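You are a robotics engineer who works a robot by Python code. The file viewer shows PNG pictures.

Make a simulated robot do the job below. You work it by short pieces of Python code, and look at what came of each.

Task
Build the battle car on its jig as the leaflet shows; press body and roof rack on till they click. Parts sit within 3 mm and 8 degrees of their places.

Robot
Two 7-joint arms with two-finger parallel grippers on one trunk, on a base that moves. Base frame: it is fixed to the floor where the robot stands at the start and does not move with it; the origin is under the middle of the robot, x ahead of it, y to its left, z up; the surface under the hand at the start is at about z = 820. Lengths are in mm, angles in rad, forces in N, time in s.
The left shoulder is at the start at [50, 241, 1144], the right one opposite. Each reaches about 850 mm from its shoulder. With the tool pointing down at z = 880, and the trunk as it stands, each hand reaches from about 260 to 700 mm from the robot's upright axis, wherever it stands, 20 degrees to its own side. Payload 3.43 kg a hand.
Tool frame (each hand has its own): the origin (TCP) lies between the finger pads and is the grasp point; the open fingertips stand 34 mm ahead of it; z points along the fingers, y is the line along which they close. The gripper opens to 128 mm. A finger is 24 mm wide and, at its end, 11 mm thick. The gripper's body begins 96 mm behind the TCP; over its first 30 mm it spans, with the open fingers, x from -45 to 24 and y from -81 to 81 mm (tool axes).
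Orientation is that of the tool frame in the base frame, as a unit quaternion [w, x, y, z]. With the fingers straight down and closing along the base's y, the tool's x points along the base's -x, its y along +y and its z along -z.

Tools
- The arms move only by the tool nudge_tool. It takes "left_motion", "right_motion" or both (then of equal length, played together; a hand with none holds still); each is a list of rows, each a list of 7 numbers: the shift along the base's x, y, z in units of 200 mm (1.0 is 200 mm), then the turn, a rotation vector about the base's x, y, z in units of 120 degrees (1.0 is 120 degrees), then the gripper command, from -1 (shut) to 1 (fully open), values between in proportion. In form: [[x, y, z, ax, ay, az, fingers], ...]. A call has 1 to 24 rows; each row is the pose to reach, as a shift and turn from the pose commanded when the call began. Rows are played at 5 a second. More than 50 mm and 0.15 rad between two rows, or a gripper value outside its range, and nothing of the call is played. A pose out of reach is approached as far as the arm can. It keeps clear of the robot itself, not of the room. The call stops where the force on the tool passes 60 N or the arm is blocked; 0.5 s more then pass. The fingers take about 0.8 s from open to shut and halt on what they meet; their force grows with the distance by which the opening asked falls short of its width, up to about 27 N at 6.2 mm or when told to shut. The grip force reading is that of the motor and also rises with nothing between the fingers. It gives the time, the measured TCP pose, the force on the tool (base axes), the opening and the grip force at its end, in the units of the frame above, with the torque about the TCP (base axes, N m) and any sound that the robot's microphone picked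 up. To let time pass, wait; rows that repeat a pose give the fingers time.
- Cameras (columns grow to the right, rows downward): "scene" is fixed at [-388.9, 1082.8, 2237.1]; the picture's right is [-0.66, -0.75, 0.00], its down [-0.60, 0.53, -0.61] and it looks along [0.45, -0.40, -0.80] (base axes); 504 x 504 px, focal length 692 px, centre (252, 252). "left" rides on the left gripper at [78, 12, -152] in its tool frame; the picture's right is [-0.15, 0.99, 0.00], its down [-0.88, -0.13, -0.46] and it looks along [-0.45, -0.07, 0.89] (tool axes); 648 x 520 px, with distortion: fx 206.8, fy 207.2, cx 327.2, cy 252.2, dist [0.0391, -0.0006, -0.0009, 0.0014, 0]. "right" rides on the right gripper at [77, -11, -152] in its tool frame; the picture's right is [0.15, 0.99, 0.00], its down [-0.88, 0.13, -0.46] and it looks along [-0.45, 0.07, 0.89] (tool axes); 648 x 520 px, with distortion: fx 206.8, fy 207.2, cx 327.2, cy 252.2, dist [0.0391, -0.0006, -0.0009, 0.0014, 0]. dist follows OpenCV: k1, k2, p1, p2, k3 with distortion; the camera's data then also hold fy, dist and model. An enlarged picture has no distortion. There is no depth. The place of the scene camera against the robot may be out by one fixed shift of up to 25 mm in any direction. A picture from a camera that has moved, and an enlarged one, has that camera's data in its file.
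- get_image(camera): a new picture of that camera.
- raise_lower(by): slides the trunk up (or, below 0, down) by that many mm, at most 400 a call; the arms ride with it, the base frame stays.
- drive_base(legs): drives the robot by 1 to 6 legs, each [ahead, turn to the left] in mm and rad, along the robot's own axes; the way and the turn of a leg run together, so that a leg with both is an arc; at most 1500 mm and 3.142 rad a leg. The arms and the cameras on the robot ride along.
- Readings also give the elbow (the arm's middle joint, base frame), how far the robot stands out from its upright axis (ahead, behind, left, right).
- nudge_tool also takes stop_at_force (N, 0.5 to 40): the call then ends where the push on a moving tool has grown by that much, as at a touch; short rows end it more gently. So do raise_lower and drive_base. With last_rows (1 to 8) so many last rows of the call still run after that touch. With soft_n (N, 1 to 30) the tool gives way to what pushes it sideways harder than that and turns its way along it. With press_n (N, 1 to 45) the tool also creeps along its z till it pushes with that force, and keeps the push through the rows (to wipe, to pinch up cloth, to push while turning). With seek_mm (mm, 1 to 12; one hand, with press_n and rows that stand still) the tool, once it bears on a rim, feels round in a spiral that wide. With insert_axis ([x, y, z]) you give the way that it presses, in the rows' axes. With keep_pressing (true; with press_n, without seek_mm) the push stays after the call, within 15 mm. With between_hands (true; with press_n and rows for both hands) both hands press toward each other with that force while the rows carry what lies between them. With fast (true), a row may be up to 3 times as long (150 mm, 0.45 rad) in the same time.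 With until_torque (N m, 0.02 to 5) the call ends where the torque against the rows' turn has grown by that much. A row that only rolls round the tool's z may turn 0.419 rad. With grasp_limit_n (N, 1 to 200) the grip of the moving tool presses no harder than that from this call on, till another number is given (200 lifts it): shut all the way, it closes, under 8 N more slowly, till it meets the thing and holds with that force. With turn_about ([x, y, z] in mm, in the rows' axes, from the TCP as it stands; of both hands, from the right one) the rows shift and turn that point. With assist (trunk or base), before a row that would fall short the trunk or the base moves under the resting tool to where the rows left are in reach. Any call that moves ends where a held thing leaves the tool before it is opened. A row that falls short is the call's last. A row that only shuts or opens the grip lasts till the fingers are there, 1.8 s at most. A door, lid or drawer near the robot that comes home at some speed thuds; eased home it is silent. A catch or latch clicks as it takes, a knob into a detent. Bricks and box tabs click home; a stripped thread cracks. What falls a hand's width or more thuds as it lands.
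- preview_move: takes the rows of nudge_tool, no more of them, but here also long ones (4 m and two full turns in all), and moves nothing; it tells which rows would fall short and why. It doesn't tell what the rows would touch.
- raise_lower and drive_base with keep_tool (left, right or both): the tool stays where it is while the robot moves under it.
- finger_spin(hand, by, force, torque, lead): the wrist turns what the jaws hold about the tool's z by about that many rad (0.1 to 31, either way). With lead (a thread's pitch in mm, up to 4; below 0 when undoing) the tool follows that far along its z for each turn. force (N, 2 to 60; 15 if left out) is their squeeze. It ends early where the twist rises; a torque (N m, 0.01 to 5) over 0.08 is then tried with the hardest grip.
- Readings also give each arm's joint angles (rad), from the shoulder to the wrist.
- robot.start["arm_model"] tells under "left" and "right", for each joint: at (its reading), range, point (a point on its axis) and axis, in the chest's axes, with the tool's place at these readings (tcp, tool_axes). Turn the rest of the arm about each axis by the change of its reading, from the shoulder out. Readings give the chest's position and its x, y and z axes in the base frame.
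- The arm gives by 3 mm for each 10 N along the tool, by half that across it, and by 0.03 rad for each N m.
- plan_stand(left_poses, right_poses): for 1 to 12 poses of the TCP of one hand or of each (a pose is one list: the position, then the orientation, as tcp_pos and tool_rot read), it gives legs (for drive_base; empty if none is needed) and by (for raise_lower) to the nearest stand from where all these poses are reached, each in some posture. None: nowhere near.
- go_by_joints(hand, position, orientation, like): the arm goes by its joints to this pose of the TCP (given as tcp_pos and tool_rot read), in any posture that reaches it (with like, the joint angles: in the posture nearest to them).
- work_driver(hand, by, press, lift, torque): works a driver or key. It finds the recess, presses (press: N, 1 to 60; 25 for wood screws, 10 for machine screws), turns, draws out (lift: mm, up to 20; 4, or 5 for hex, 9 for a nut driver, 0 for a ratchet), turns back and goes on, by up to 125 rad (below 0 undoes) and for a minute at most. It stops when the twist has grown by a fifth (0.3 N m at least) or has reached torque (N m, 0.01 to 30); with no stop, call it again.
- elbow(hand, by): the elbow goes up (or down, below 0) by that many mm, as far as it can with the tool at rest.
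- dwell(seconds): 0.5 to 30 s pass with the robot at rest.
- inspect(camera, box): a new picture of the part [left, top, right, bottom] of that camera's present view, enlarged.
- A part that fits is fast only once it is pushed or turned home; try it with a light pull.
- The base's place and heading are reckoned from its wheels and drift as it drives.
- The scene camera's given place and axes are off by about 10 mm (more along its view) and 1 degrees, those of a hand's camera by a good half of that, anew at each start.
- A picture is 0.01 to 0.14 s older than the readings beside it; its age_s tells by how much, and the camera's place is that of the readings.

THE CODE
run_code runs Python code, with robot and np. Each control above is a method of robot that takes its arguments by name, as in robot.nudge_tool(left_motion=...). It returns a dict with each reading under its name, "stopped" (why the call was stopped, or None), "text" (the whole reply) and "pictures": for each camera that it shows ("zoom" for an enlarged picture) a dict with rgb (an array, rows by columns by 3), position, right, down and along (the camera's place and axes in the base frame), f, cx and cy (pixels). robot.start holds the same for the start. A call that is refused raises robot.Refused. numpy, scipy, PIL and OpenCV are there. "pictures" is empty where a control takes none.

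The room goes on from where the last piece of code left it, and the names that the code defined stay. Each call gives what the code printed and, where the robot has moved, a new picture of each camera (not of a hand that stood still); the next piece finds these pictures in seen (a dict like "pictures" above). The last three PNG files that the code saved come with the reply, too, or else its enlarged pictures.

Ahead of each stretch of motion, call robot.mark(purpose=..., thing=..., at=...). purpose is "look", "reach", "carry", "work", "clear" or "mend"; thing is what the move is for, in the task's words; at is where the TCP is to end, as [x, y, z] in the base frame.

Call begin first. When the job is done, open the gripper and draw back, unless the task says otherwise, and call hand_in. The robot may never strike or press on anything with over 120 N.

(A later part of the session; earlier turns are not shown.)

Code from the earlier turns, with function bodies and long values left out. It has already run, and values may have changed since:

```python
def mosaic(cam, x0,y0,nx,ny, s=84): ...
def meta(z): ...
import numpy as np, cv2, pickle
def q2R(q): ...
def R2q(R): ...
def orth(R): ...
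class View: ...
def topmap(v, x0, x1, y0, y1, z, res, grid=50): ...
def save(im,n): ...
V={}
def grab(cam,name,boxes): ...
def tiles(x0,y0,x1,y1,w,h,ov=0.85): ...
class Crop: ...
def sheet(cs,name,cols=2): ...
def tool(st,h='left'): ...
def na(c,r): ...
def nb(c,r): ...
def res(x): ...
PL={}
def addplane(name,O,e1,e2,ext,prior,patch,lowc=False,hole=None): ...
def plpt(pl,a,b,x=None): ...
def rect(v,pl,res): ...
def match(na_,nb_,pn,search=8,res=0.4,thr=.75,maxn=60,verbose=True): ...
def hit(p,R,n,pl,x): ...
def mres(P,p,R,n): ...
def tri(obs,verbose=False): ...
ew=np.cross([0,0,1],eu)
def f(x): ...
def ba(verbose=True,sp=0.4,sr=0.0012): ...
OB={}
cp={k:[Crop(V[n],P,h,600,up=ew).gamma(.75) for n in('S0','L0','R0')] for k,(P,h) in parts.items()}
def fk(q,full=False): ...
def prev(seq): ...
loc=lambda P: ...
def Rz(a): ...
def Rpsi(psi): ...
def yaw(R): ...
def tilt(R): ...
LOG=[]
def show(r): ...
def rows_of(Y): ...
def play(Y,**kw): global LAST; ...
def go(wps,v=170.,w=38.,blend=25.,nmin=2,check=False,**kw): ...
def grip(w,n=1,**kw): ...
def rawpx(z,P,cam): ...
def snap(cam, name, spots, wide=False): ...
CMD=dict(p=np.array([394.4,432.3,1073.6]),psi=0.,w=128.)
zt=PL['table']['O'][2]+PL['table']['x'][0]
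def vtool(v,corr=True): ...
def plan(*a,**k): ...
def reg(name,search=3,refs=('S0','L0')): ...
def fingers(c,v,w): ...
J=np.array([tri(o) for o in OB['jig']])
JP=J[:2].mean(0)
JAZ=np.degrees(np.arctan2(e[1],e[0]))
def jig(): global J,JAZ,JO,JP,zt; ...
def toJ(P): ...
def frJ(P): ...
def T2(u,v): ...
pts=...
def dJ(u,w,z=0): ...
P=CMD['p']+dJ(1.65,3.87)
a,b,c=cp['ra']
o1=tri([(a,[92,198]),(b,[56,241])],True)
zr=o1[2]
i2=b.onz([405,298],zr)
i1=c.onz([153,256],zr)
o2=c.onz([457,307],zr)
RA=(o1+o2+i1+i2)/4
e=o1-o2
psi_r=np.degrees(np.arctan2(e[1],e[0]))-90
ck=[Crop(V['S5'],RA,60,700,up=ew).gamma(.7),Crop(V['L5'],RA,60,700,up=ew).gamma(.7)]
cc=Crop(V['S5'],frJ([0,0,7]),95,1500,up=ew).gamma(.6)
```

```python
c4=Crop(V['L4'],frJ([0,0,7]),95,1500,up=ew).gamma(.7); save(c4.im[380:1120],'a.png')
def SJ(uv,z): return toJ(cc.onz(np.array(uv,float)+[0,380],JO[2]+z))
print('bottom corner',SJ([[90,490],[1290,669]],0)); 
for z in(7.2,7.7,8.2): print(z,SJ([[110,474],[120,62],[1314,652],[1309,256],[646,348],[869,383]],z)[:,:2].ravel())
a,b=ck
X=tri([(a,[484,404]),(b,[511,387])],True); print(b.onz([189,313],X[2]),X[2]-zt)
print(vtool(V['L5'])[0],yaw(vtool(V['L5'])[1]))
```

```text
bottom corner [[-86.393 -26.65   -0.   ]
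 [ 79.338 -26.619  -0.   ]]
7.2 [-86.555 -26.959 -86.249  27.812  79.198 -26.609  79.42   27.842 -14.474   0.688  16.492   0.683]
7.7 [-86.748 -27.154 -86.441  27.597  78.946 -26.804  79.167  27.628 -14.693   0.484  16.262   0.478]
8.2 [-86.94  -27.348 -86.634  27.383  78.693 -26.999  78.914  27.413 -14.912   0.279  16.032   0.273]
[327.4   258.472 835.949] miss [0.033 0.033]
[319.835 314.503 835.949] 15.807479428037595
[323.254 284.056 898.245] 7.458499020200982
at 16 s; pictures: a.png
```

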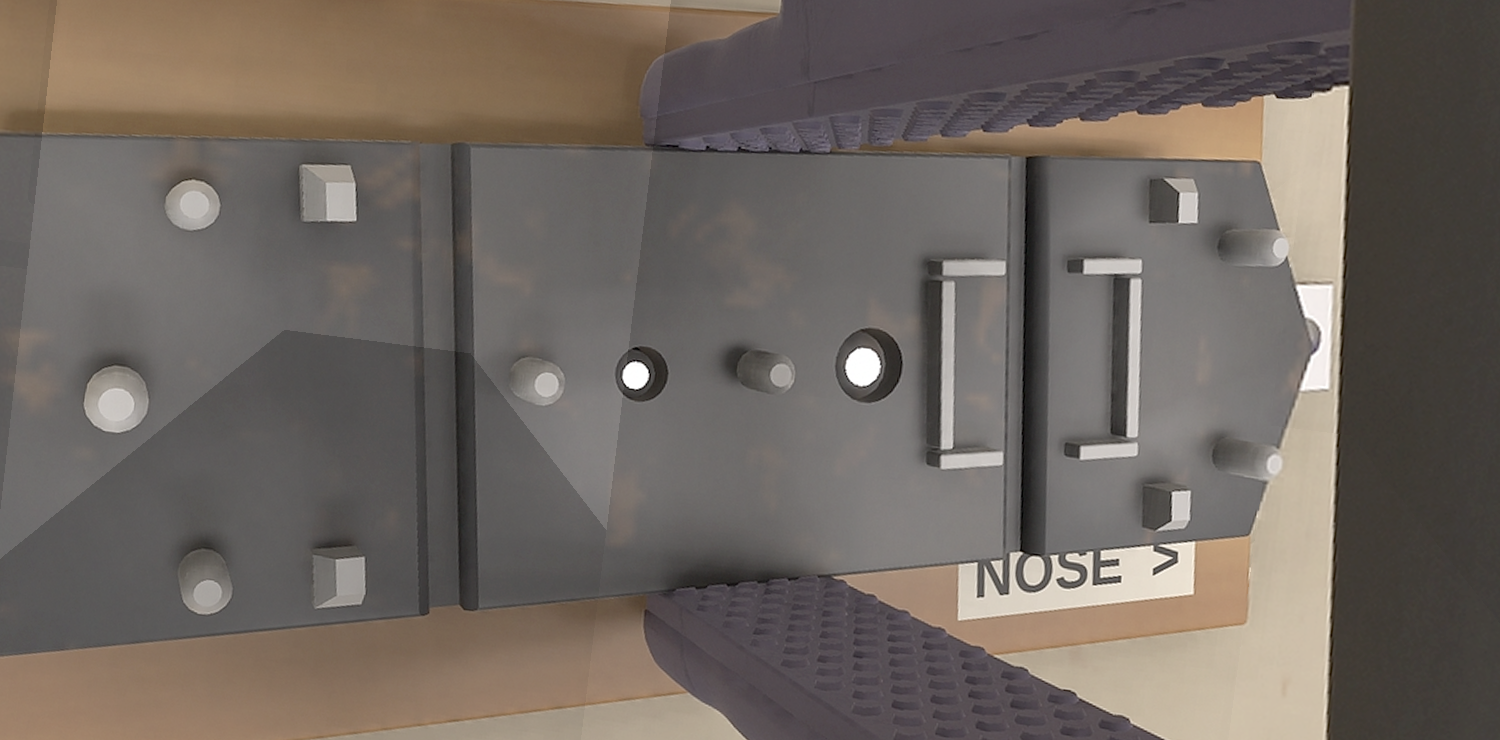

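```python
F={'peg':([243,249],[116,403]),'sL':([305,110],[194,204]),'sR':([302,411],[207,592]),'i1':([568,311],[546,383.5]),'i2':([779,345],[779,374]),'rL':([1311,313],[1279,247]),'rR':([1316,533],[1274,464]),
 'bRL':([405,135],[342,202]),'bRR':([402,443],[351,570]),'bFL':([1212,267],[1188,207]),'bFR':([1213,567],[1181,501]),
 'f1':([941,284],[942,261]),'f2':([943,484],[940,468]),'f3':([1163,319],[1142,259]),'f4':([1165,515],[1138,457])}
OB['car']={k:[(cc,np.array(u)+[0,380]),(c4,np.array(v)+[0,380])] for k,(u,v) in F.items()}
for k,o in OB['car'].items(): print(k,toJ(tri(o)))
print('groove edges',SJ([[451,114],[496,125],[443,522],[492,528],[1019,208],[1060,215],[1019,608],[1064,614]],8.3)[:,0])
print(toJ(c4.onz(np.array([[418,142],[470,144],[420,612],[477,606],[1008,156],[1048,156],[1002,558],[1046,552]])+[0,380],JO[2]+8.3))[:,:2].T)
robot.mark(purpose='reach',thing='rear axle (red hubs)',at=[323.6,286.5,860])
r=go([(CMD['p']+[.3,1.5,-38],)],v=80)
r=grip(0); assert 76<r['left_gripper_width']<85
T=frJ([-39,0,0])
robot.mark(purpose='carry',thing='rear axle (red hubs)',at=[float(T[0]),float(T[1]),872])
r=go([([CMD['p'][0],CMD['p'][1],890],CMD['psi']),([CMD['p'][0],CMD['p'][1],940],),([T[0],T[1],940],JAZ),([T[0],T[1],893],JAZ)],v=190,blend=30,check=True)
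snap('left','L6',[(T+[0,0,25],55)],wide=True)
snap('scene','S6',[(T+[0,0,25],55)])
reg('L6'); ba(False,sp=.6); jig()
print(toJ(vtool(V['L6'])[0]),yaw(vtool(V['L6'])[1]))
ck=[Crop(V['S6'],T+[0,0,22],55,800,up=ew).gamma(.6),Crop(V['L6'],T+[0,0,22],55,800,up=ew).gamma(.6)]
sheet(ck,'b.png')
```

```text
peg [-74.065   0.422  19.237]
sL [-65.987  20.355  18.958]
sR [-66.027 -19.708  19.372]
i1 [-28.953   0.311  16.155]
i2 [ 0.036  0.296 16.016]
rL [74.04  15.32  18.117]
rR [ 74.12  -14.793  18.399]
bRL [-50.921  20.74   15.268]
bRR [-50.666 -19.846  14.294]
bFL [61.546 20.85  14.544]
bFR [ 61.523 -19.861  14.319]
f1 [24.434 13.658 12.258]
f2 [ 24.688 -13.322  11.949]
f3 [55.739 13.704 12.218]
f4 [ 55.197 -13.435  13.154]
groove edges [-41.885 -35.717 -42.479 -35.85   37.281  43.111  36.832  43.157]
[[-41.366 -35.422 -42.245 -35.534  36.647  42.914  36.701  43.763]
 [ 27.646  27.545 -26.814 -26.744  27.47   27.583 -27.009 -26.757]]
stopped: None | tcp [326.6 284.8 860.2] yaw 7.45 tilt mrad [1.996 0.13 ] | cmd [324.218 288.213 860.   ] 7.49 | F [0.5, 0.6, 0.0] T [0.0, 0.0, 0.02] w 100.3 gf 0.0
  q [0.892, 1.234, -1.004, 2.311, 1.361, -1.649, 1.136] chest [-0.7, 0.1, 1141.2] t 16.9
  > left joints allow a turn about the tool's z of: [4.014, -1.92]
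stopped: None | tcp [325.9 286.7 859.9] yaw 7.45 tilt mrad [0. 0.] | cmd [324.218 288.213 860.   ] 7.49 | F [0.0, 0.8, 0.7] T [0.0, 0.01, 0.0] w 80.4 gf 26.8
  q [0.892, 1.236, -1.004, 2.309, 1.361, -1.648, 1.131] chest [-0.7, 0.1, 1141.2] t 18.2
  > left_mean force: [-0.01, 0.1, 0.01]
  > left joints allow a turn about the tool's z of: [4.014, -1.92]
17 rows; every row is in reach
stopped: None | tcp [327.6 730.5 892.4] yaw -70.94 tilt mrad [ 4.42  -0.693] | cmd [326.997 731.604 893.   ] -71.23 | F [0.3, 0.1, -0.6] T [-0.03, 0.0, -0.01] w 80.4 gf 27.1
  q [0.857, 1.497, -0.812, 0.941, 1.503, -1.578, -1.813] chest [-0.6, 0.1, 1141.2] t 22.0
  > left joints allow a turn about the tool's z of: [1.047, -4.712]
{('S0', 'L6', 'leaf'): 42, ('S0', 'L6', 'table'): 2, ('S0', 'L6', 'jig'): 6, ('L0', 'L6', 'leaf'): 45, ('L0', 'L6', 'table'): 1, ('L0', 'L6', 'jig'): 6}
scene [-9.122 16.424  3.123 -7.196 -2.352 -3.396] sd [1.419 0.572 1.68  0.236 0.783 0.958]
left [  6.51    2.004   5.864  -0.434  -9.58  -11.915] sd [0.433 0.383 0.786 0.534 0.792 1.155]
{'jig': 828.4, 'leaf': 828.31, 'table': 820.2} {}
L5 [-0.378  0.04   0.965 -0.882  0.348 -0.252]
L6 [-0.412  0.078 -0.241  0.478  0.96   0.431]
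R0 [ 0.242  0.086  0.226  0.17  -0.327 -0.014]
[-38.053  -0.177  52.724] -70.8954489898375
at 22 s; pictures: scene, left, b.png
```

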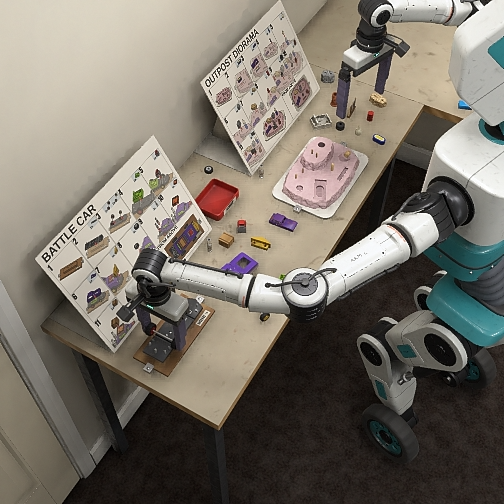

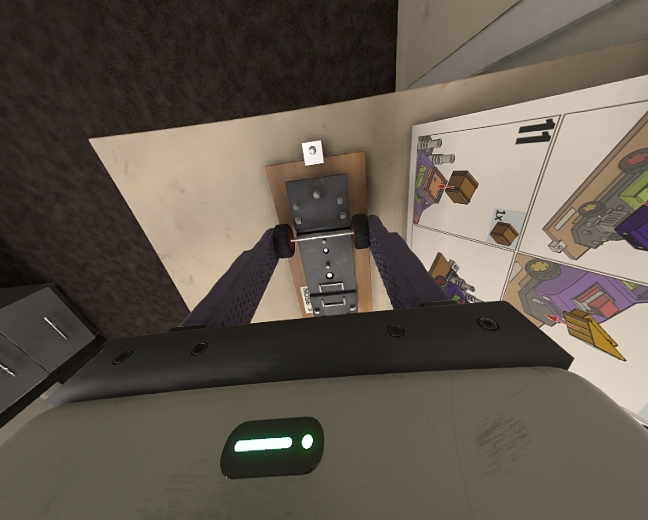

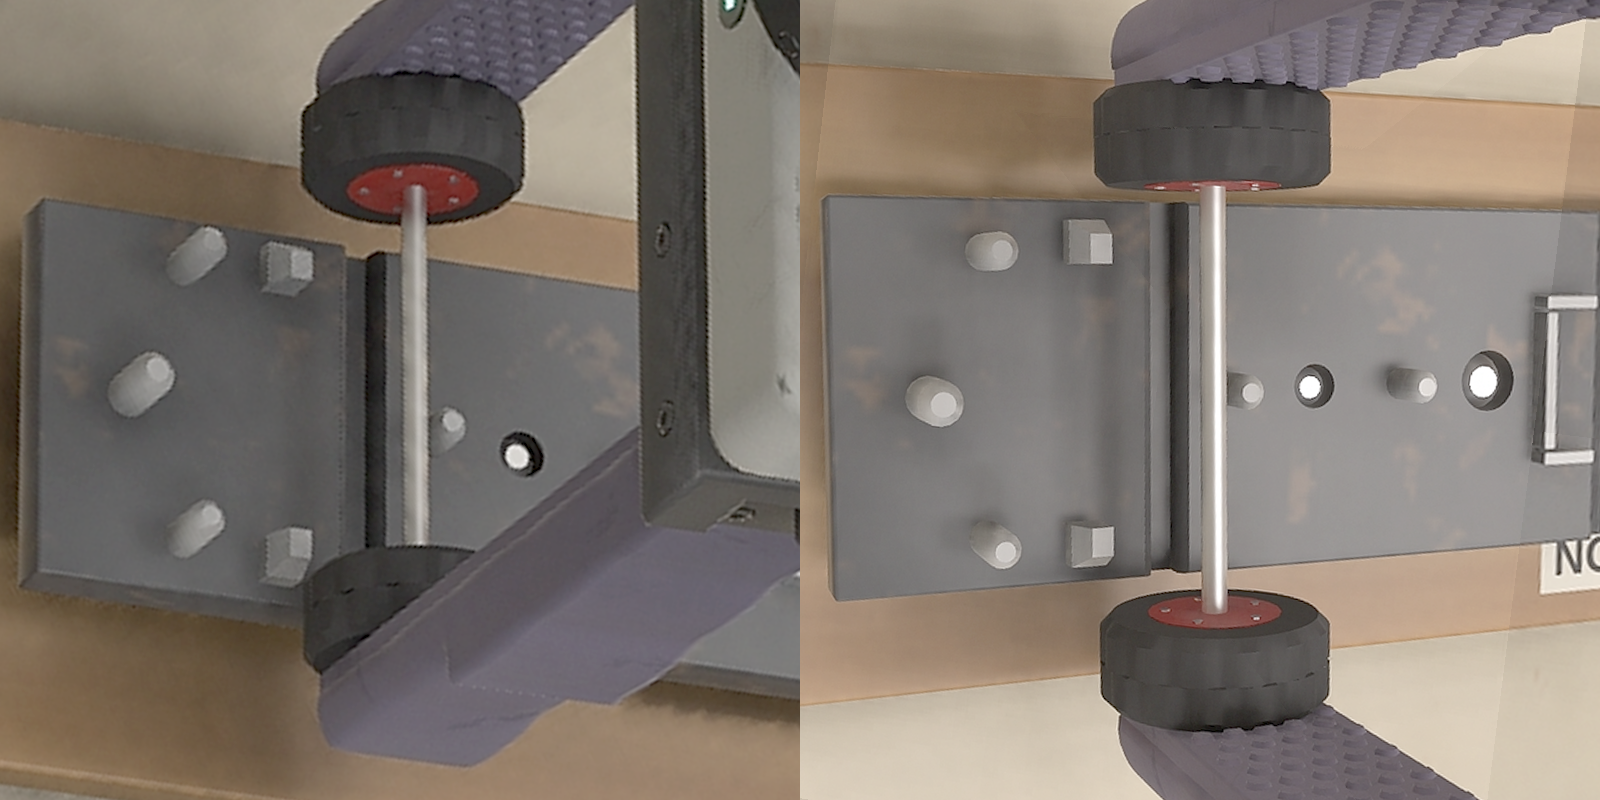

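```python
a,b=ck
X=tri([(a,[413,189]),(b,[412,184])],True); X2=b.onz([414.5,612],X[2]); print(toJ(X),toJ(X2))
m=toJ((X+X2)/2); d=np.array([-38.8,0.3])-m[:2]; print(m,d)
assert np.abs(d).max()<4
P=CMD['p']+dJ(*d)
r=go([(P+[0,0,-4],CMD['psi']-.2),(P+[0,0,-(m[2]-4.0)],)],v=20,blend=2,stop_at_force=4)
snap('left','L7',[(T+[0,0,5],50)],wide=True)
snap('scene','S7',[(T+[0,0,5],50)])
reg('L7'); ba(False,sp=.6); jig()
print(toJ(vtool(V['L7'])[0]),yaw(vtool(V['L7'])[1]))
ck=[Crop(V['S7'],T+[0,0,6],55,700,up=ew).gamma(.6),Crop(V['L7'],T+[0,0,6],55,700,up=ew).gamma(.6)]
sheet(ck,'b.png')
```

```text
[354.335 741.455 869.525] miss [0.041 0.041]
[-39.712  28.968  27.701] [-39.332 -28.433  27.701]
[-39.522   0.267  27.701] [0.722 0.033]
stopped: stopped in row 8 (left hand): the force on the tool changed by as much as was asked; the commanded pose now lies on the row's line, as far along as the tool got | tcp [326.6 728.6 870.9] yaw -71.36 tilt mrad [3.959 2.084] | cmd [326.6 728.6 870.9] -71.43 | F [0.8, -0.3, 1.0] T [0.0, 0.06, 0.02] w 80.4 gf 26.9
  q [0.801, 1.496, -0.836, 0.944, 1.546, -1.511, -1.817] chest [-0.8, -0.0, 1141.2] t 24.2
  > left joints allow a turn about the tool's z of: [1.047, -4.712]
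  > stopped in row 8 (left hand): the force on the tool changed by as much as was asked; the commanded pose now lies on the row's line, as far along as the tool got
{('S0', 'L7', 'leaf'): 35, ('S0', 'L7', 'table'): 2, ('S0', 'L7', 'jig'): 3, ('L0', 'L7', 'leaf'): 35, ('L0', 'L7', 'table'): 2, ('L0', 'L7', 'jig'): 3}
scene [-9.213 16.369  3.485 -7.187 -2.284 -3.293] sd [1.4   0.564 1.648 0.232 0.773 0.944]
left [  6.519   2.009   5.886  -0.419  -9.67  -11.788] sd [0.433 0.382 0.783 0.502 0.766 1.131]
{'jig': 828.51, 'leaf': 828.39, 'table': 820.3} {}
L6 [-0.363 -0.024 -0.178  0.443  0.924  0.45 ]
L7 [-0.232  0.428 -0.405  0.212  0.27  -0.126]
R0 [ 0.222  0.114  0.222  0.192 -0.312 -0.007]
[-36.971  -1.347  30.32 ] -71.35686940159793
at 26 s; pictures: scene, left, b.png
```

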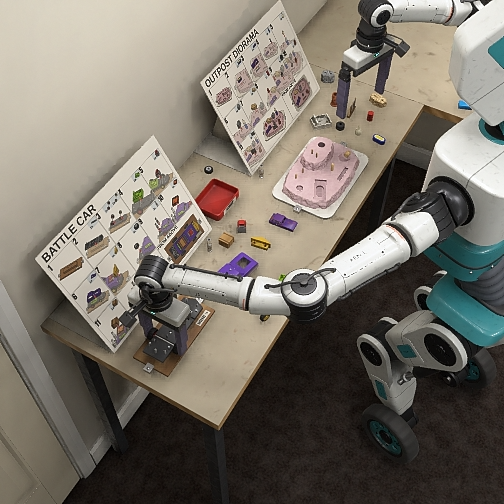

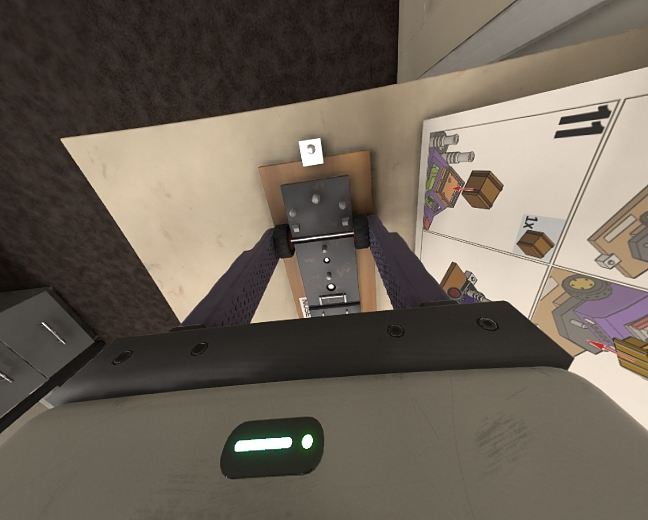

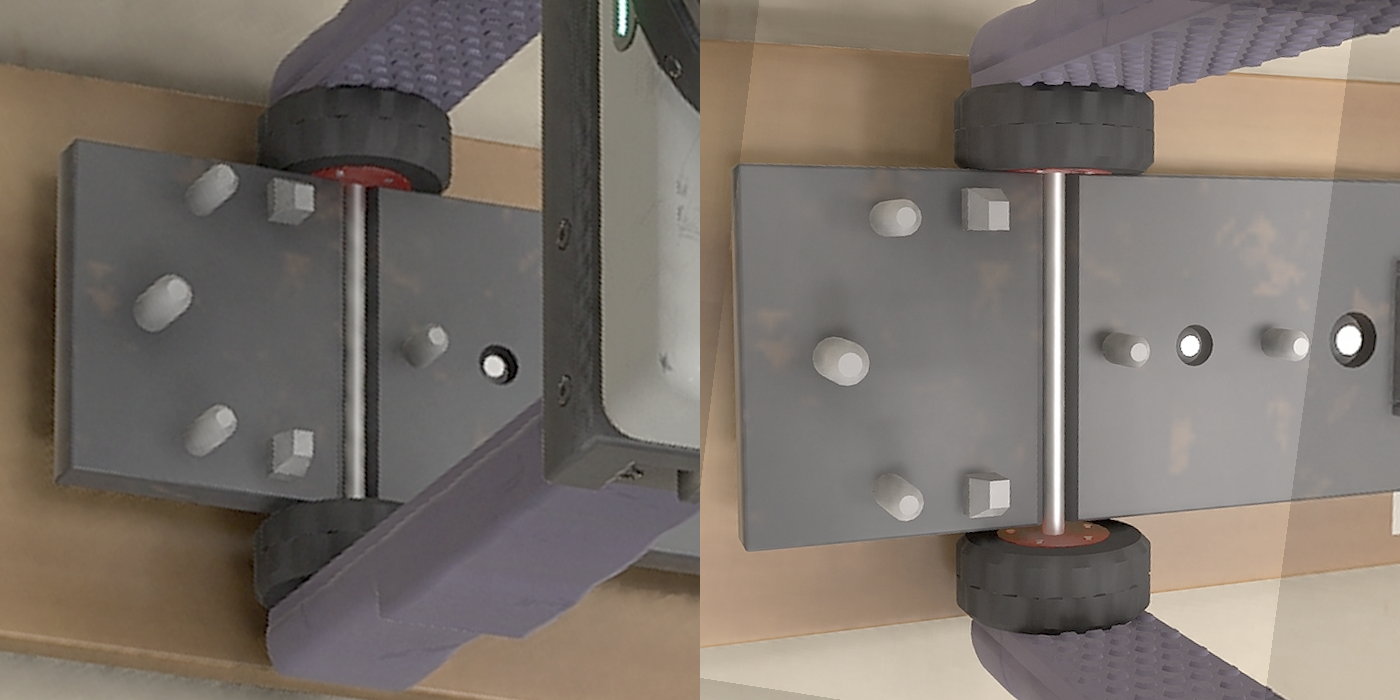

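```python
a,b,c=cp['ya']
o1=tri([(b,[397,75]),(c,[362,67])],True); zr=o1[2]
i1=a.onz([368,151],zr); i2=b.onz([253,449],zr); o2=a.onz([238,494],zr)
print(o1,i1,i2,o2,np.linalg.norm(o1-o2),np.linalg.norm(i1-i2),zr-zt)
YA=(o1+o2+i1+i2)/4; e=o1-o2; psi_y=np.degrees(np.arctan2(e[1],e[0]))-90; print(YA,psi_y)
import io,contextlib
NV=[7]
def look(spots,scene_spots=None):
    NV[0]+=1; L,S='L%d'%NV[0],'S%d'%NV[0]
    snap('left',L,spots,wide=True); snap('scene',S,scene_spots or spots)
    reg(L)
    with contextlib.redirect_stdout(io.StringIO()): ba(False,sp=.6)
    jig(); p_,R_=vtool(V[L]); print(L,'tool',p_,'inJ',toJ(p_),'yaw %.2f'%yaw(R_),'tilt',tilt(R_),'e',V[L].e*[1,1,1,1e3,1e3,1e3],'zt %.2f'%zt)
    return V[S],V[L]
robot.mark(purpose='clear',thing='rear axle (red hubs)',at=[326.6,728.6,925])
r=grip(96)
robot.mark(purpose='reach',thing='front axle (yellow hubs)',at=[float(YA[0]),float(YA[1]),858])
r=go([([CMD['p'][0],CMD['p'][1],903],CMD['psi']),([CMD['p'][0],CMD['p'][1],930],),([YA[0],YA[1],930],psi_y),([YA[0],YA[1],892],psi_y)],v=170,blend=25,check=True)
vs,vl=look([(YA,45)],[(YA,45),(frJ([-39,0,6]),45)])
ck=[Crop(vs,frJ([-39,0,6]),55,700,up=ew).gamma(.7),Crop(vl,YA,55,700,up=ew).gamma(.7).dots([o1,o2,i1,i2])]
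sheet(ck,'b.png')
```

```text
[304.824 508.65  832.508] miss [0.066 0.066]
[304.824 508.65  832.508] [294.775 508.424 832.508] [237.464 511.462 832.508] [227.451 511.733 832.508] 77.43463873691273 57.391813661789264 12.204052184912484
[266.128 510.067 832.508] -92.28224431276567
stopped: None | tcp [329.1 729.5 870.6] yaw -71.36 tilt mrad [3.959 2.084] | cmd [326.6 728.6 870.9] -71.43 | F [1.1, -0.3, 0.2] T [-0.02, 0.0, 0.02] w 96.4 gf 0.1
  q [0.805, 1.489, -0.834, 0.939, 1.539, -1.513, -1.819] chest [-0.7, 0.1, 1141.2] t 26.9
  > left_mean force: [-0.03, 0.27, 0.29]
  > left joints allow a turn about the tool's z of: [1.047, -4.712]
12 rows; every row is in reach
stopped: None | tcp [268.4 512.1 892. ] yaw -92.27 tilt mrad [-1.386  1.442] | cmd [266.128 510.067 892.   ] -92.28 | F [-0.2, -0.3, -0.2] T [0.0, 0.0, -0.02] w 96.4 gf 0.1
  q [0.826, 1.957, -1.084, 2.059, 1.705, -1.262, -1.459] chest [-0.3, -0.9, 1140.9] t 29.6
  > left joints allow a turn about the tool's z of: [1.396, -5.061]
{('S0', 'L8', 'leaf'): 14, ('S0', 'L8', 'table'): 8, ('S0', 'L8', 'jig'): 9, ('L0', 'L8', 'leaf'): 9, ('L0', 'L8', 'table'): 16, ('L0', 'L8', 'jig'): 9}
L8 tool [267.169 512.27  891.75 ] inJ [ 149.202 -127.254   49.821] yaw -92.21 tilt [-0.256  1.33 ] e [-0.039 -0.105  0.01  -0.355 -0.086  1.5  ] zt 820.31
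at 30 s; pictures: scene, left, b.png
```

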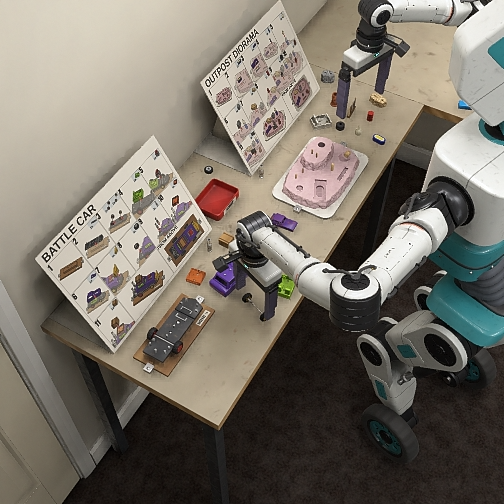

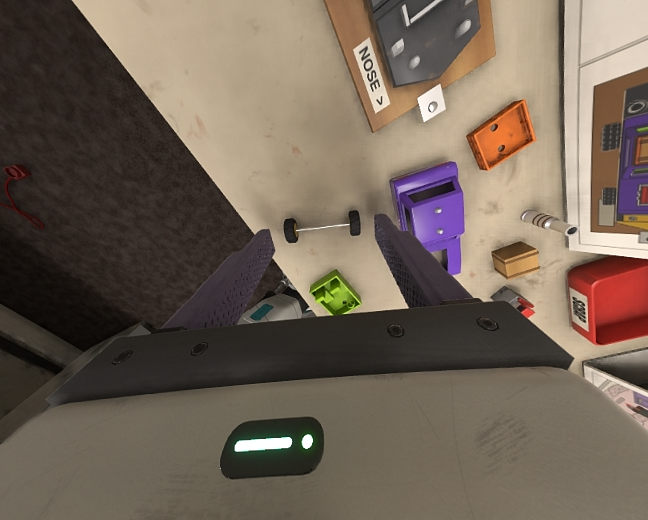

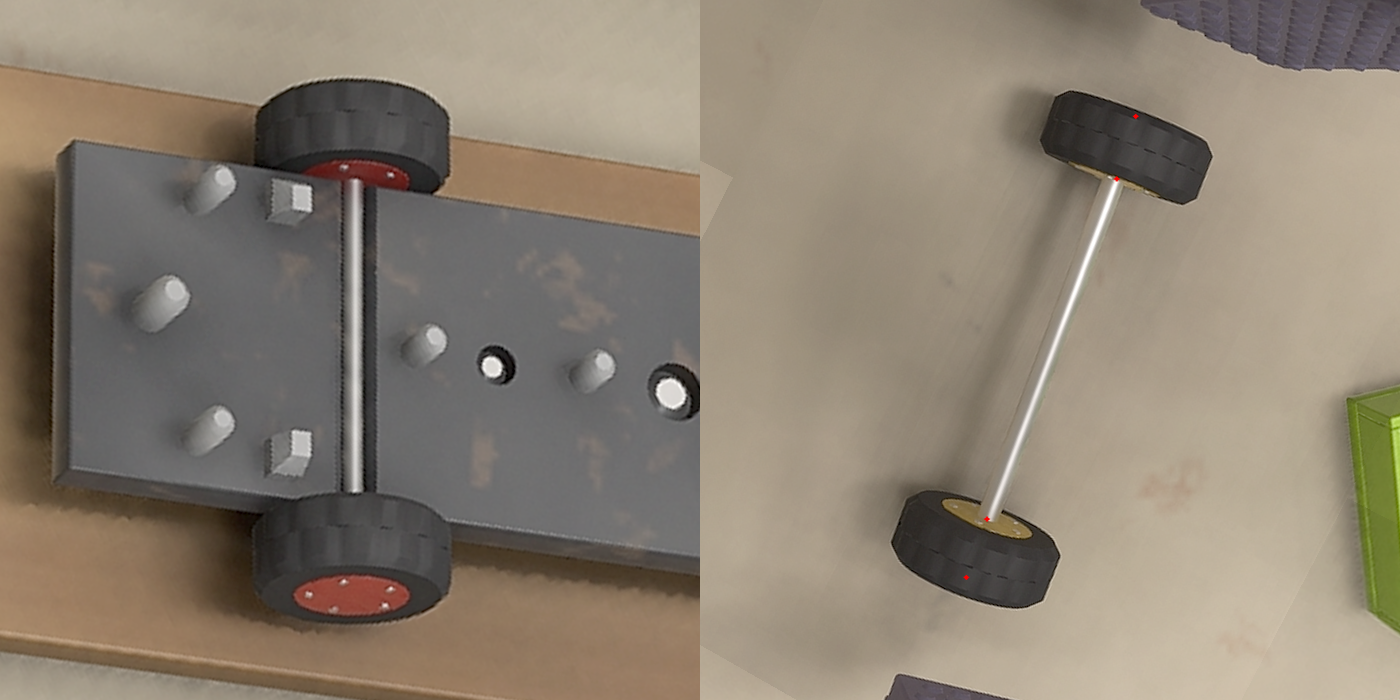

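```python
CMD['p']=CMD['p']+[1.0,1.4,0]
def play(Y,**kw):
    global LAST
    Y=np.asarray(Y,float)
    for part in np.array_split(Y,int(np.ceil(len(Y)/24))):
        y0=np.r_[CMD['p'],CMD['psi'],CMD['w']]
        r=robot.nudge_tool(left_motion=rows_of(part),**kw); LAST=r
        CMD.update(p=part[-1,:3].copy(),psi=float(part[-1,3]),w=float(part[-1,4]))
        p,R=tool(r)
        if r['stopped']:
            Z=np.vstack([y0,part]); s=np.linspace(0,len(Z)-1,2000); D=np.stack([np.interp(s,np.arange(len(Z)),Z[:,i]) for i in range(5)],1)
            y=D[np.argmin(np.linalg.norm((D[:,:3]-p)*[.5,.5,1],axis=1))]; CMD.update(p=y[:3].copy(),psi=float(y[3]))
        if 'press_n' in kw: CMD['p'][2]=p[2]
        LOG.append(({k:v for k,v in r.items() if k!='pictures'},dict(CMD))); show(r)
        if r['stopped']: break
    return r
r=go([([YA[0]-.5,YA[1]-.4,858],)],v=80)
r=grip(0); assert 73<r['left_gripper_width']<81
T=frJ([40,0.3,0])
robot.mark(purpose='carry',thing='front axle (yellow hubs)',at=[float(T[0]),float(T[1]),872])
r=go([([CMD['p'][0],CMD['p'][1],888],CMD['psi']),([CMD['p'][0],CMD['p'][1],925],),([T[0],T[1],925],JAZ),([T[0],T[1],890],JAZ)],v=160,blend=25,check=True)
vs,vl=look([(T+[0,0,22],50)])
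ck=[Crop(vs,T+[0,0,22],55,800,up=ew).gamma(.6),Crop(vl,T+[0,0,22],55,800,up=ew).gamma(.6)]
sheet(ck,'b.png')
```

```text
stopped: None | tcp [268.2 511.7 859. ] yaw -92.27 tilt mrad [-1.386  1.442] | cmd [265.628 509.667 858.   ] -92.28 | F [-0.3, 0.1, 0.5] T [-0.04, 0.01, -0.04] w 96.4 gf 0.0
  q [0.791, 1.923, -1.148, 2.053, 1.649, -1.175, -1.438] chest [-0.4, -1.0, 1140.9] t 31.1
  > left joints allow a turn about the tool's z of: [1.571, -4.363]
stopped: None | tcp [268.3 511.9 858.8] yaw -92.11 tilt mrad [-1.388  1.44 ] | cmd [265.628 509.667 858.   ] -92.28 | F [-0.7, 0.8, 0.3] T [0.02, 0.0, 0.0] w 76.1 gf 27.3
  q [0.789, 1.922, -1.148, 2.053, 1.649, -1.175, -1.438] chest [-0.3, -0.9, 1140.9] t 32.2
  > left_mean force: [-0.14, -0.04, -0.05]
  > left joints allow a turn about the tool's z of: [1.571, -4.363]
11 rows; every row is in reach
stopped: None | tcp [352.9 655.5 891.8] yaw -71.45 tilt mrad [1.168 1.623] | cmd [352.872 656.666 890.   ] -71.26 | F [-0.6, -1.0, 0.4] T [-0.03, -0.03, 0.0] w 76.1 gf 26.8
  q [0.764, 1.562, -0.801, 1.274, 1.574, -1.534, -1.538] chest [-0.3, -0.8, 1140.9] t 34.8
  > left joints allow a turn about the tool's z of: [1.396, -4.538]
{('S0', 'L9', 'leaf'): 55, ('S0', 'L9', 'table'): 10, ('S0', 'L9', 'jig'): 1, ('L0', 'L9', 'leaf'): 60, ('L0', 'L9', 'table'): 6, ('L0', 'L9', 'jig'): 1}
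L9 tool [352.542 656.665 892.236] inJ [39.866  0.072 50.143] yaw -71.50 tilt [0.569 1.308] e [ 0.801  0.712 -0.402  0.286  0.414  0.108] zt 820.49
at 35 s; pictures: scene, left, b.png
```

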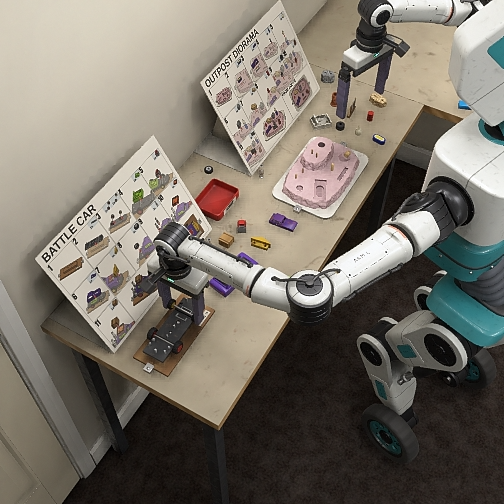

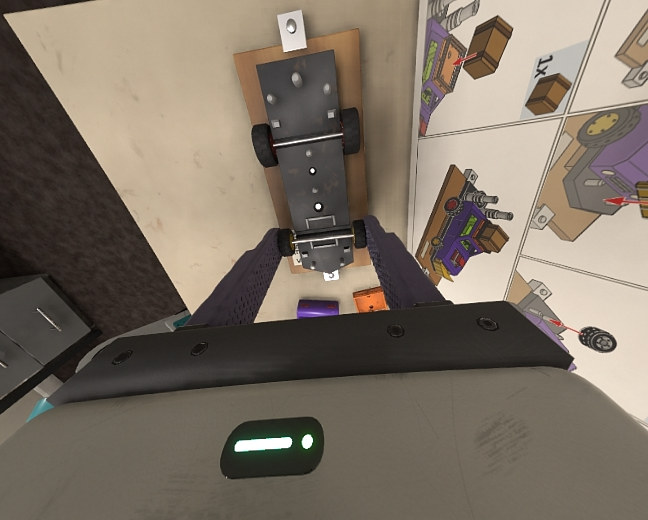

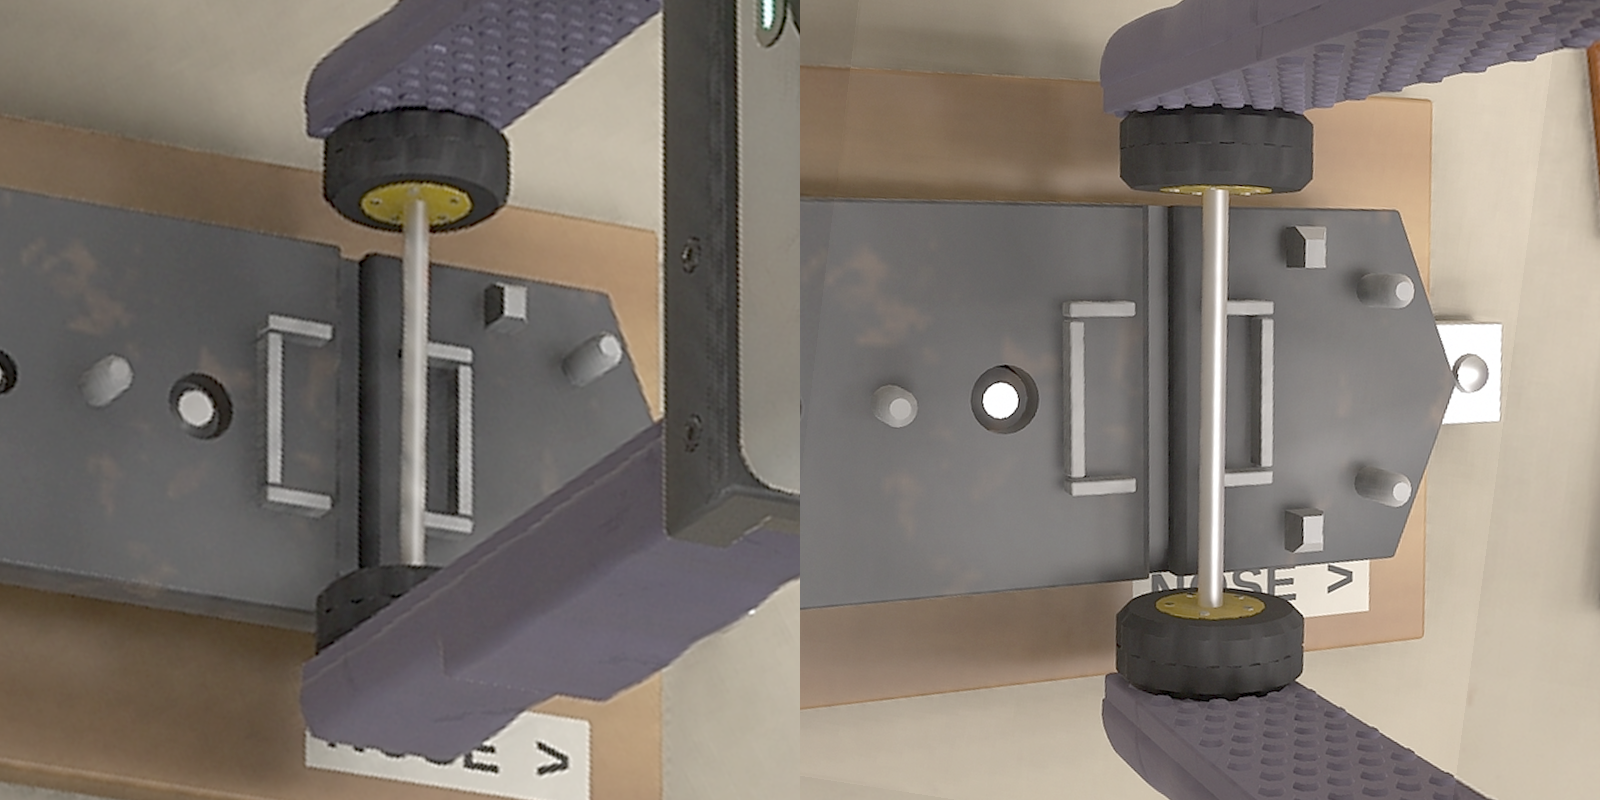

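```python
a,b=ck
X=tri([(a,[416.5,204.5]),(b,[416,190])],True); X2=b.onz([410,606],X[2]); print(toJ(X),toJ(X2))
m=toJ((X+X2)/2); d=np.array([40.0,0.5])-m[:2]; print(m,d)
assert np.abs(d).max()<4
P=CMD['p']+dJ(*d)
r=go([(P+[0,0,-4],CMD['psi']+.2),(P+[0,0,-(m[2]-4.0)],)],v=20,blend=2,stop_at_force=4)
vs,vl=look([(T+[0,0,6],45)])
ck=[Crop(vs,T+[0,0,6],55,600,up=ew).gamma(.6),Crop(vl,T+[0,0,6],55,600,up=ew).gamma(.6)]
sheet(ck,'b.png')
```

```text
[380.422 664.28  865.677] miss [0.034 0.034]
[41.613 28.921 23.584] [ 40.764 -28.141  23.584]
[41.188  0.39  23.584] [-1.188  0.11 ]
stopped: stopped in row 7 (left hand): the force on the tool changed by as much as was asked; the commanded pose now lies on the row's line, as far along as the tool got | tcp [354.2 656.8 873.9] yaw -70.88 tilt mrad [2.788 0.47 ] | cmd [352.594 657.827 873.905] -71.06 | F [-0.4, 0.3, 0.3] T [0.0, 0.04, -0.01] w 76.1 gf 26.4
  q [0.735, 1.552, -0.82, 1.26, 1.583, -1.485, -1.536] chest [-0.3, -1.0, 1140.9] t 36.9
  > left joints allow a turn about the tool's z of: [1.396, -4.538]
  > stopped in row 7 (left hand): the force on the tool changed by as much as was asked; the commanded pose now lies on the row's line, as far along as the tool got
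{('S0', 'L10', 'leaf'): 47, ('S0', 'L10', 'table'): 7, ('S0', 'L10', 'jig'): 1, ('L0', 'L10', 'leaf'): 50, ('L0', 'L10', 'table'): 5, ('L0', 'L10', 'jig'): 1}
L10 tool [353.053 657.907 874.423] inJ [38.91   0.892 32.489] yaw -71.02 tilt [0.246 1.237] e [-0.542 -1.112  0.26   0.301 -0.5    0.451] zt 820.33
at 37 s; pictures: scene, left, b.png
```

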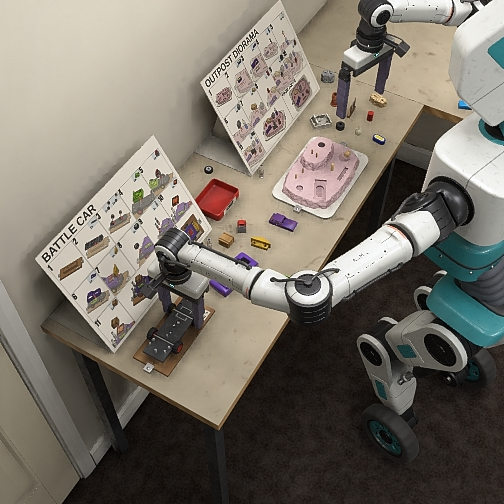

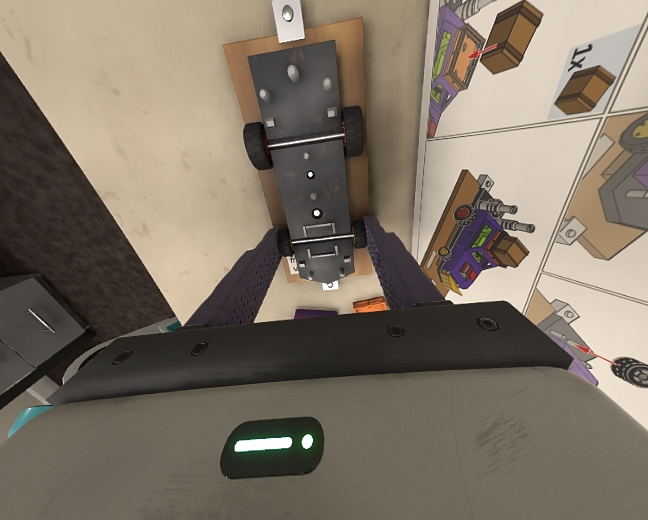

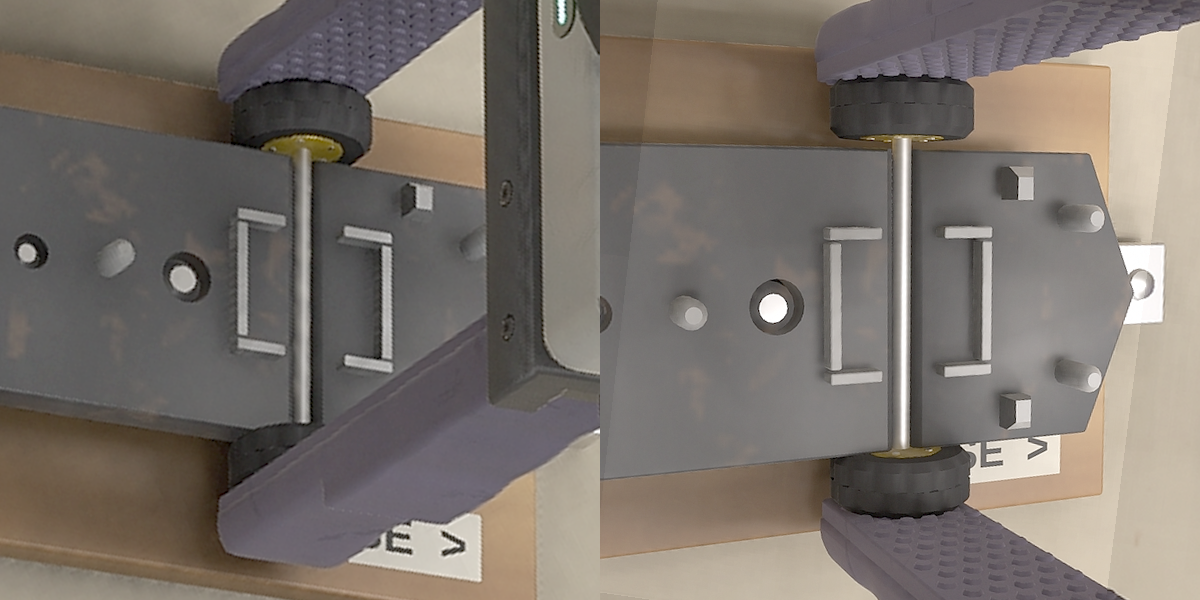

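```python
def azof(e): return np.degrees(np.arctan2(e[1],e[0]))
I=np.array([tri(o) for o in OB['int']]); IC=I[:4].mean(0); psi_i=azof(I[1]+I[2]-I[0]-I[3]); IM=(I-[IC[0],IC[1],zt])@Rz(psi_i); print(IC,psi_i,IM)
robot.mark(purpose='clear',thing='front axle (yellow hubs)',at=[352.6,657.8,925])
r=grip(90)
robot.mark(purpose='reach',thing='interior',at=[float(IC[0]),float(IC[1]),858])
r=go([([CMD['p'][0],CMD['p'][1],903],CMD['psi'],90),([CMD['p'][0],CMD['p'][1],930],),([IC[0],IC[1],930],psi_i,62),([IC[0],IC[1],892],psi_i,62)],v=180,blend=25,check=True)
vs,vl=look([(IC,35)],[(IC,35),(frJ([0,0,6]),75)])
ck=[Crop(vs,frJ([0,0,6]),90,700,up=ew).gamma(.7),Crop(vl,IC,45,700,up=ew).gamma(.8).dots([tri(o) for o in OB['int']])]
ck[0].dots([tri(o) for o in OB['car'].values()],r=1)
sheet(ck,'b.png')
```

```text
[265.19  415.849 836.163] -62.67815680604784 [[-26.87   20.929  15.558]
 [ 27.022  20.849  16.077]
 [ 26.801 -20.849  16.012]
 [-26.954 -20.929  15.686]
 [ 19.956   0.211   3.982]
 [ -9.095  -0.031   3.953]]
stopped: None | tcp [354.4 659.2 874.4] yaw -70.88 tilt mrad [2.788 0.47 ] | cmd [352.594 657.827 873.905] -71.06 | F [0.3, 0.4, -0.5] T [0.0, -0.02, 0.0] w 90.2 gf 0.0
  q [0.738, 1.546, -0.819, 1.255, 1.578, -1.489, -1.538] chest [-0.3, -0.9, 1140.9] t 37.7
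  > left_mean force: [-0.21, -0.47, 0.25]
  > left joints allow a turn about the tool's z of: [1.396, -4.538]
12 rows; every row is in reach
stopped: None | tcp [266.  414.6 889.8] yaw -62.67 tilt mrad [-2.749 -0.668] | cmd [265.19  415.849 892.   ] -62.68 | F [0.1, -1.1, -0.5] T [0.01, -0.02, -0.01] w 62.4 gf 0.0
  q [0.752, 1.878, -0.944, 2.33, 1.625, -1.295, -0.574] chest [-0.3, -0.9, 1140.9] t 40.8
  > left joints allow a turn about the tool's z of: [2.443, -3.491]
{('S0', 'L11', 'leaf'): 10, ('S0', 'L11', 'table'): 14, ('S0', 'L11', 'jig'): 2, ('L0', 'L11', 'leaf'): 7, ('L0', 'L11', 'table'): 20, ('L0', 'L11', 'jig'): 1}
L11 tool [265.076 414.618 891.215] inJ [ 241.06  -160.586   49.244] yaw -62.70 tilt [-4.445 -1.003] e [ 0.316  0.361 -0.342  1.296  0.961  0.298] zt 820.36
at 41 s; pictures: scene, left, b.png
```

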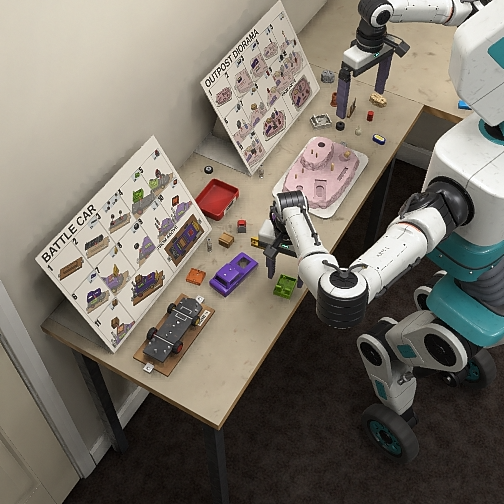

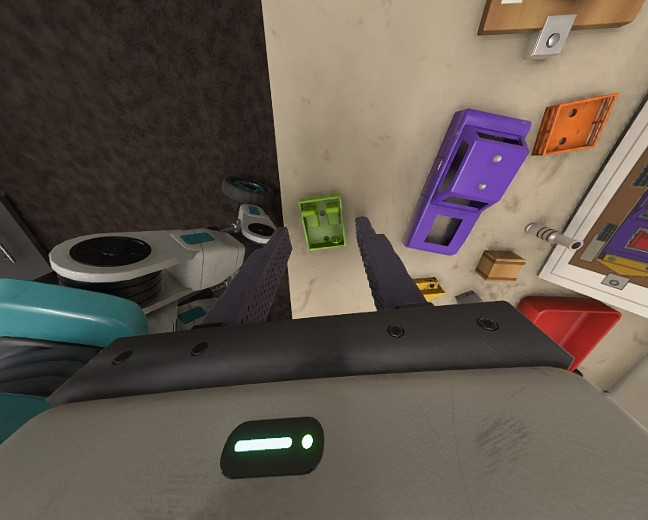

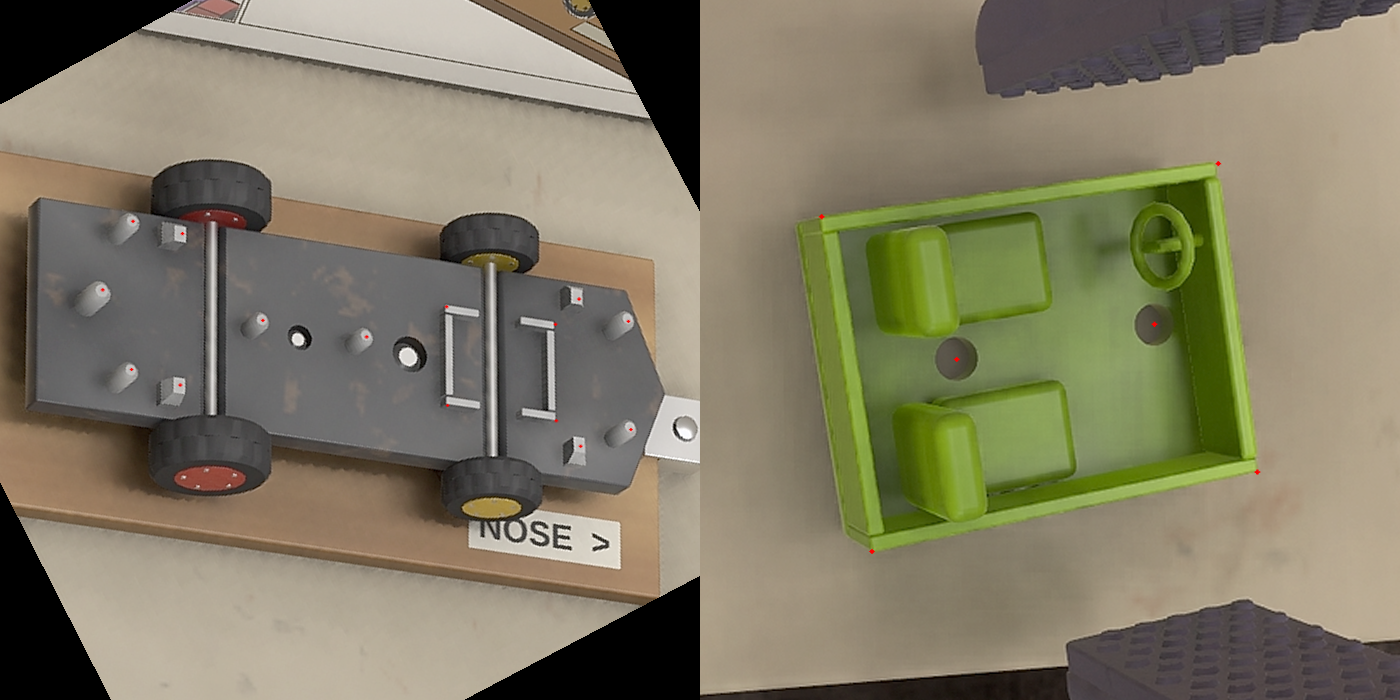

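```python
G=IC+Rz(psi_i)@[13,0,0]
r=go([([G[0]-.5,G[1]+.8,878],),([G[0]-.5,G[1]+.8,858.5],)],v=80,blend=10)
r=grip(0); assert 38<r['left_gripper_width']<45
T=frJ([-20.1+13,0.3,0])
robot.mark(purpose='carry',thing='interior',at=[float(T[0]),float(T[1]),888])
r=go([([CMD['p'][0],CMD['p'][1],890],CMD['psi']),([CMD['p'][0],CMD['p'][1],930],),([T[0],T[1],930],JAZ),([T[0],T[1],901],JAZ)],v=180,blend=22,check=True)
Q=frJ([-20,0,30])
vs,vl=look([(Q,45)])
ck=[Crop(vs,Q,50,800,up=ew).gamma(.7),Crop(vl,Q,50,800,up=ew).gamma(.7)]
for c in ck: c.dots([tri(OB['car'][k]) for k in('peg','sL','sR','f1','f2')],r=1)
sheet(ck,'b.png')
```

```text
stopped: None | tcp [271.9 404.8 855. ] yaw -62.67 tilt mrad [-2.749 -0.668] | cmd [270.657 405.1   858.5  ] -62.68 | F [0.5, 0.2, -0.4] T [-0.02, 0.01, 0.0] w 62.4 gf 0.1
  q [0.691, 1.798, -0.99, 2.32, 1.51, -1.243, -0.508] chest [-0.2, -0.9, 1140.9] t 42.1
  > left joints allow a turn about the tool's z of: [2.443, -3.491]
stopped: None | tcp [271.8 404.7 854.9] yaw -62.67 tilt mrad [-2.749 -0.668] | cmd [270.657 405.1   858.5  ] -62.68 | F [-0.7, 0.4, -0.3] T [0.02, -0.04, -0.02] w 41.4 gf 26.9
  q [0.691, 1.798, -0.99, 2.32, 1.51, -1.241, -0.508] chest [-0.3, -0.9, 1140.9] t 43.3
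  > left_mean force: [-0.02, -0.08, 0.12]
  > left joints allow a turn about the tool's z of: [2.443, -3.491]
13 rows; every row is in reach
stopped: None | tcp [338.3 700.2 901.1] yaw -71.04 tilt mrad [2.79  0.466] | cmd [337.709 701.31  901.   ] -71.26 | F [0.1, 0.5, 0.1] T [0.0, -0.01, -0.02] w 41.4 gf 26.8
  q [0.749, 1.531, -0.717, 1.091, 1.529, -1.585, -1.695] chest [-0.3, -0.9, 1140.9] t 46.4
  > left joints allow a turn about the tool's z of: [1.222, -4.712]
{('S0', 'L12', 'leaf'): 60, ('S0', 'L12', 'table'): 8, ('S0', 'L12', 'jig'): 2, ('L0', 'L12', 'leaf'): 60, ('L0', 'L12', 'table'): 6, ('L0', 'L12', 'jig'): 2}
L12 tool [338.673 700.442 901.771] inJ [-5.947  0.91  59.877] yaw -71.06 tilt [0.411 0.01 ] e [-0.15  -0.391  0.703 -0.01  -0.059 -1.549] zt 820.29
at 46 s; pictures: scene, left, b.png
```

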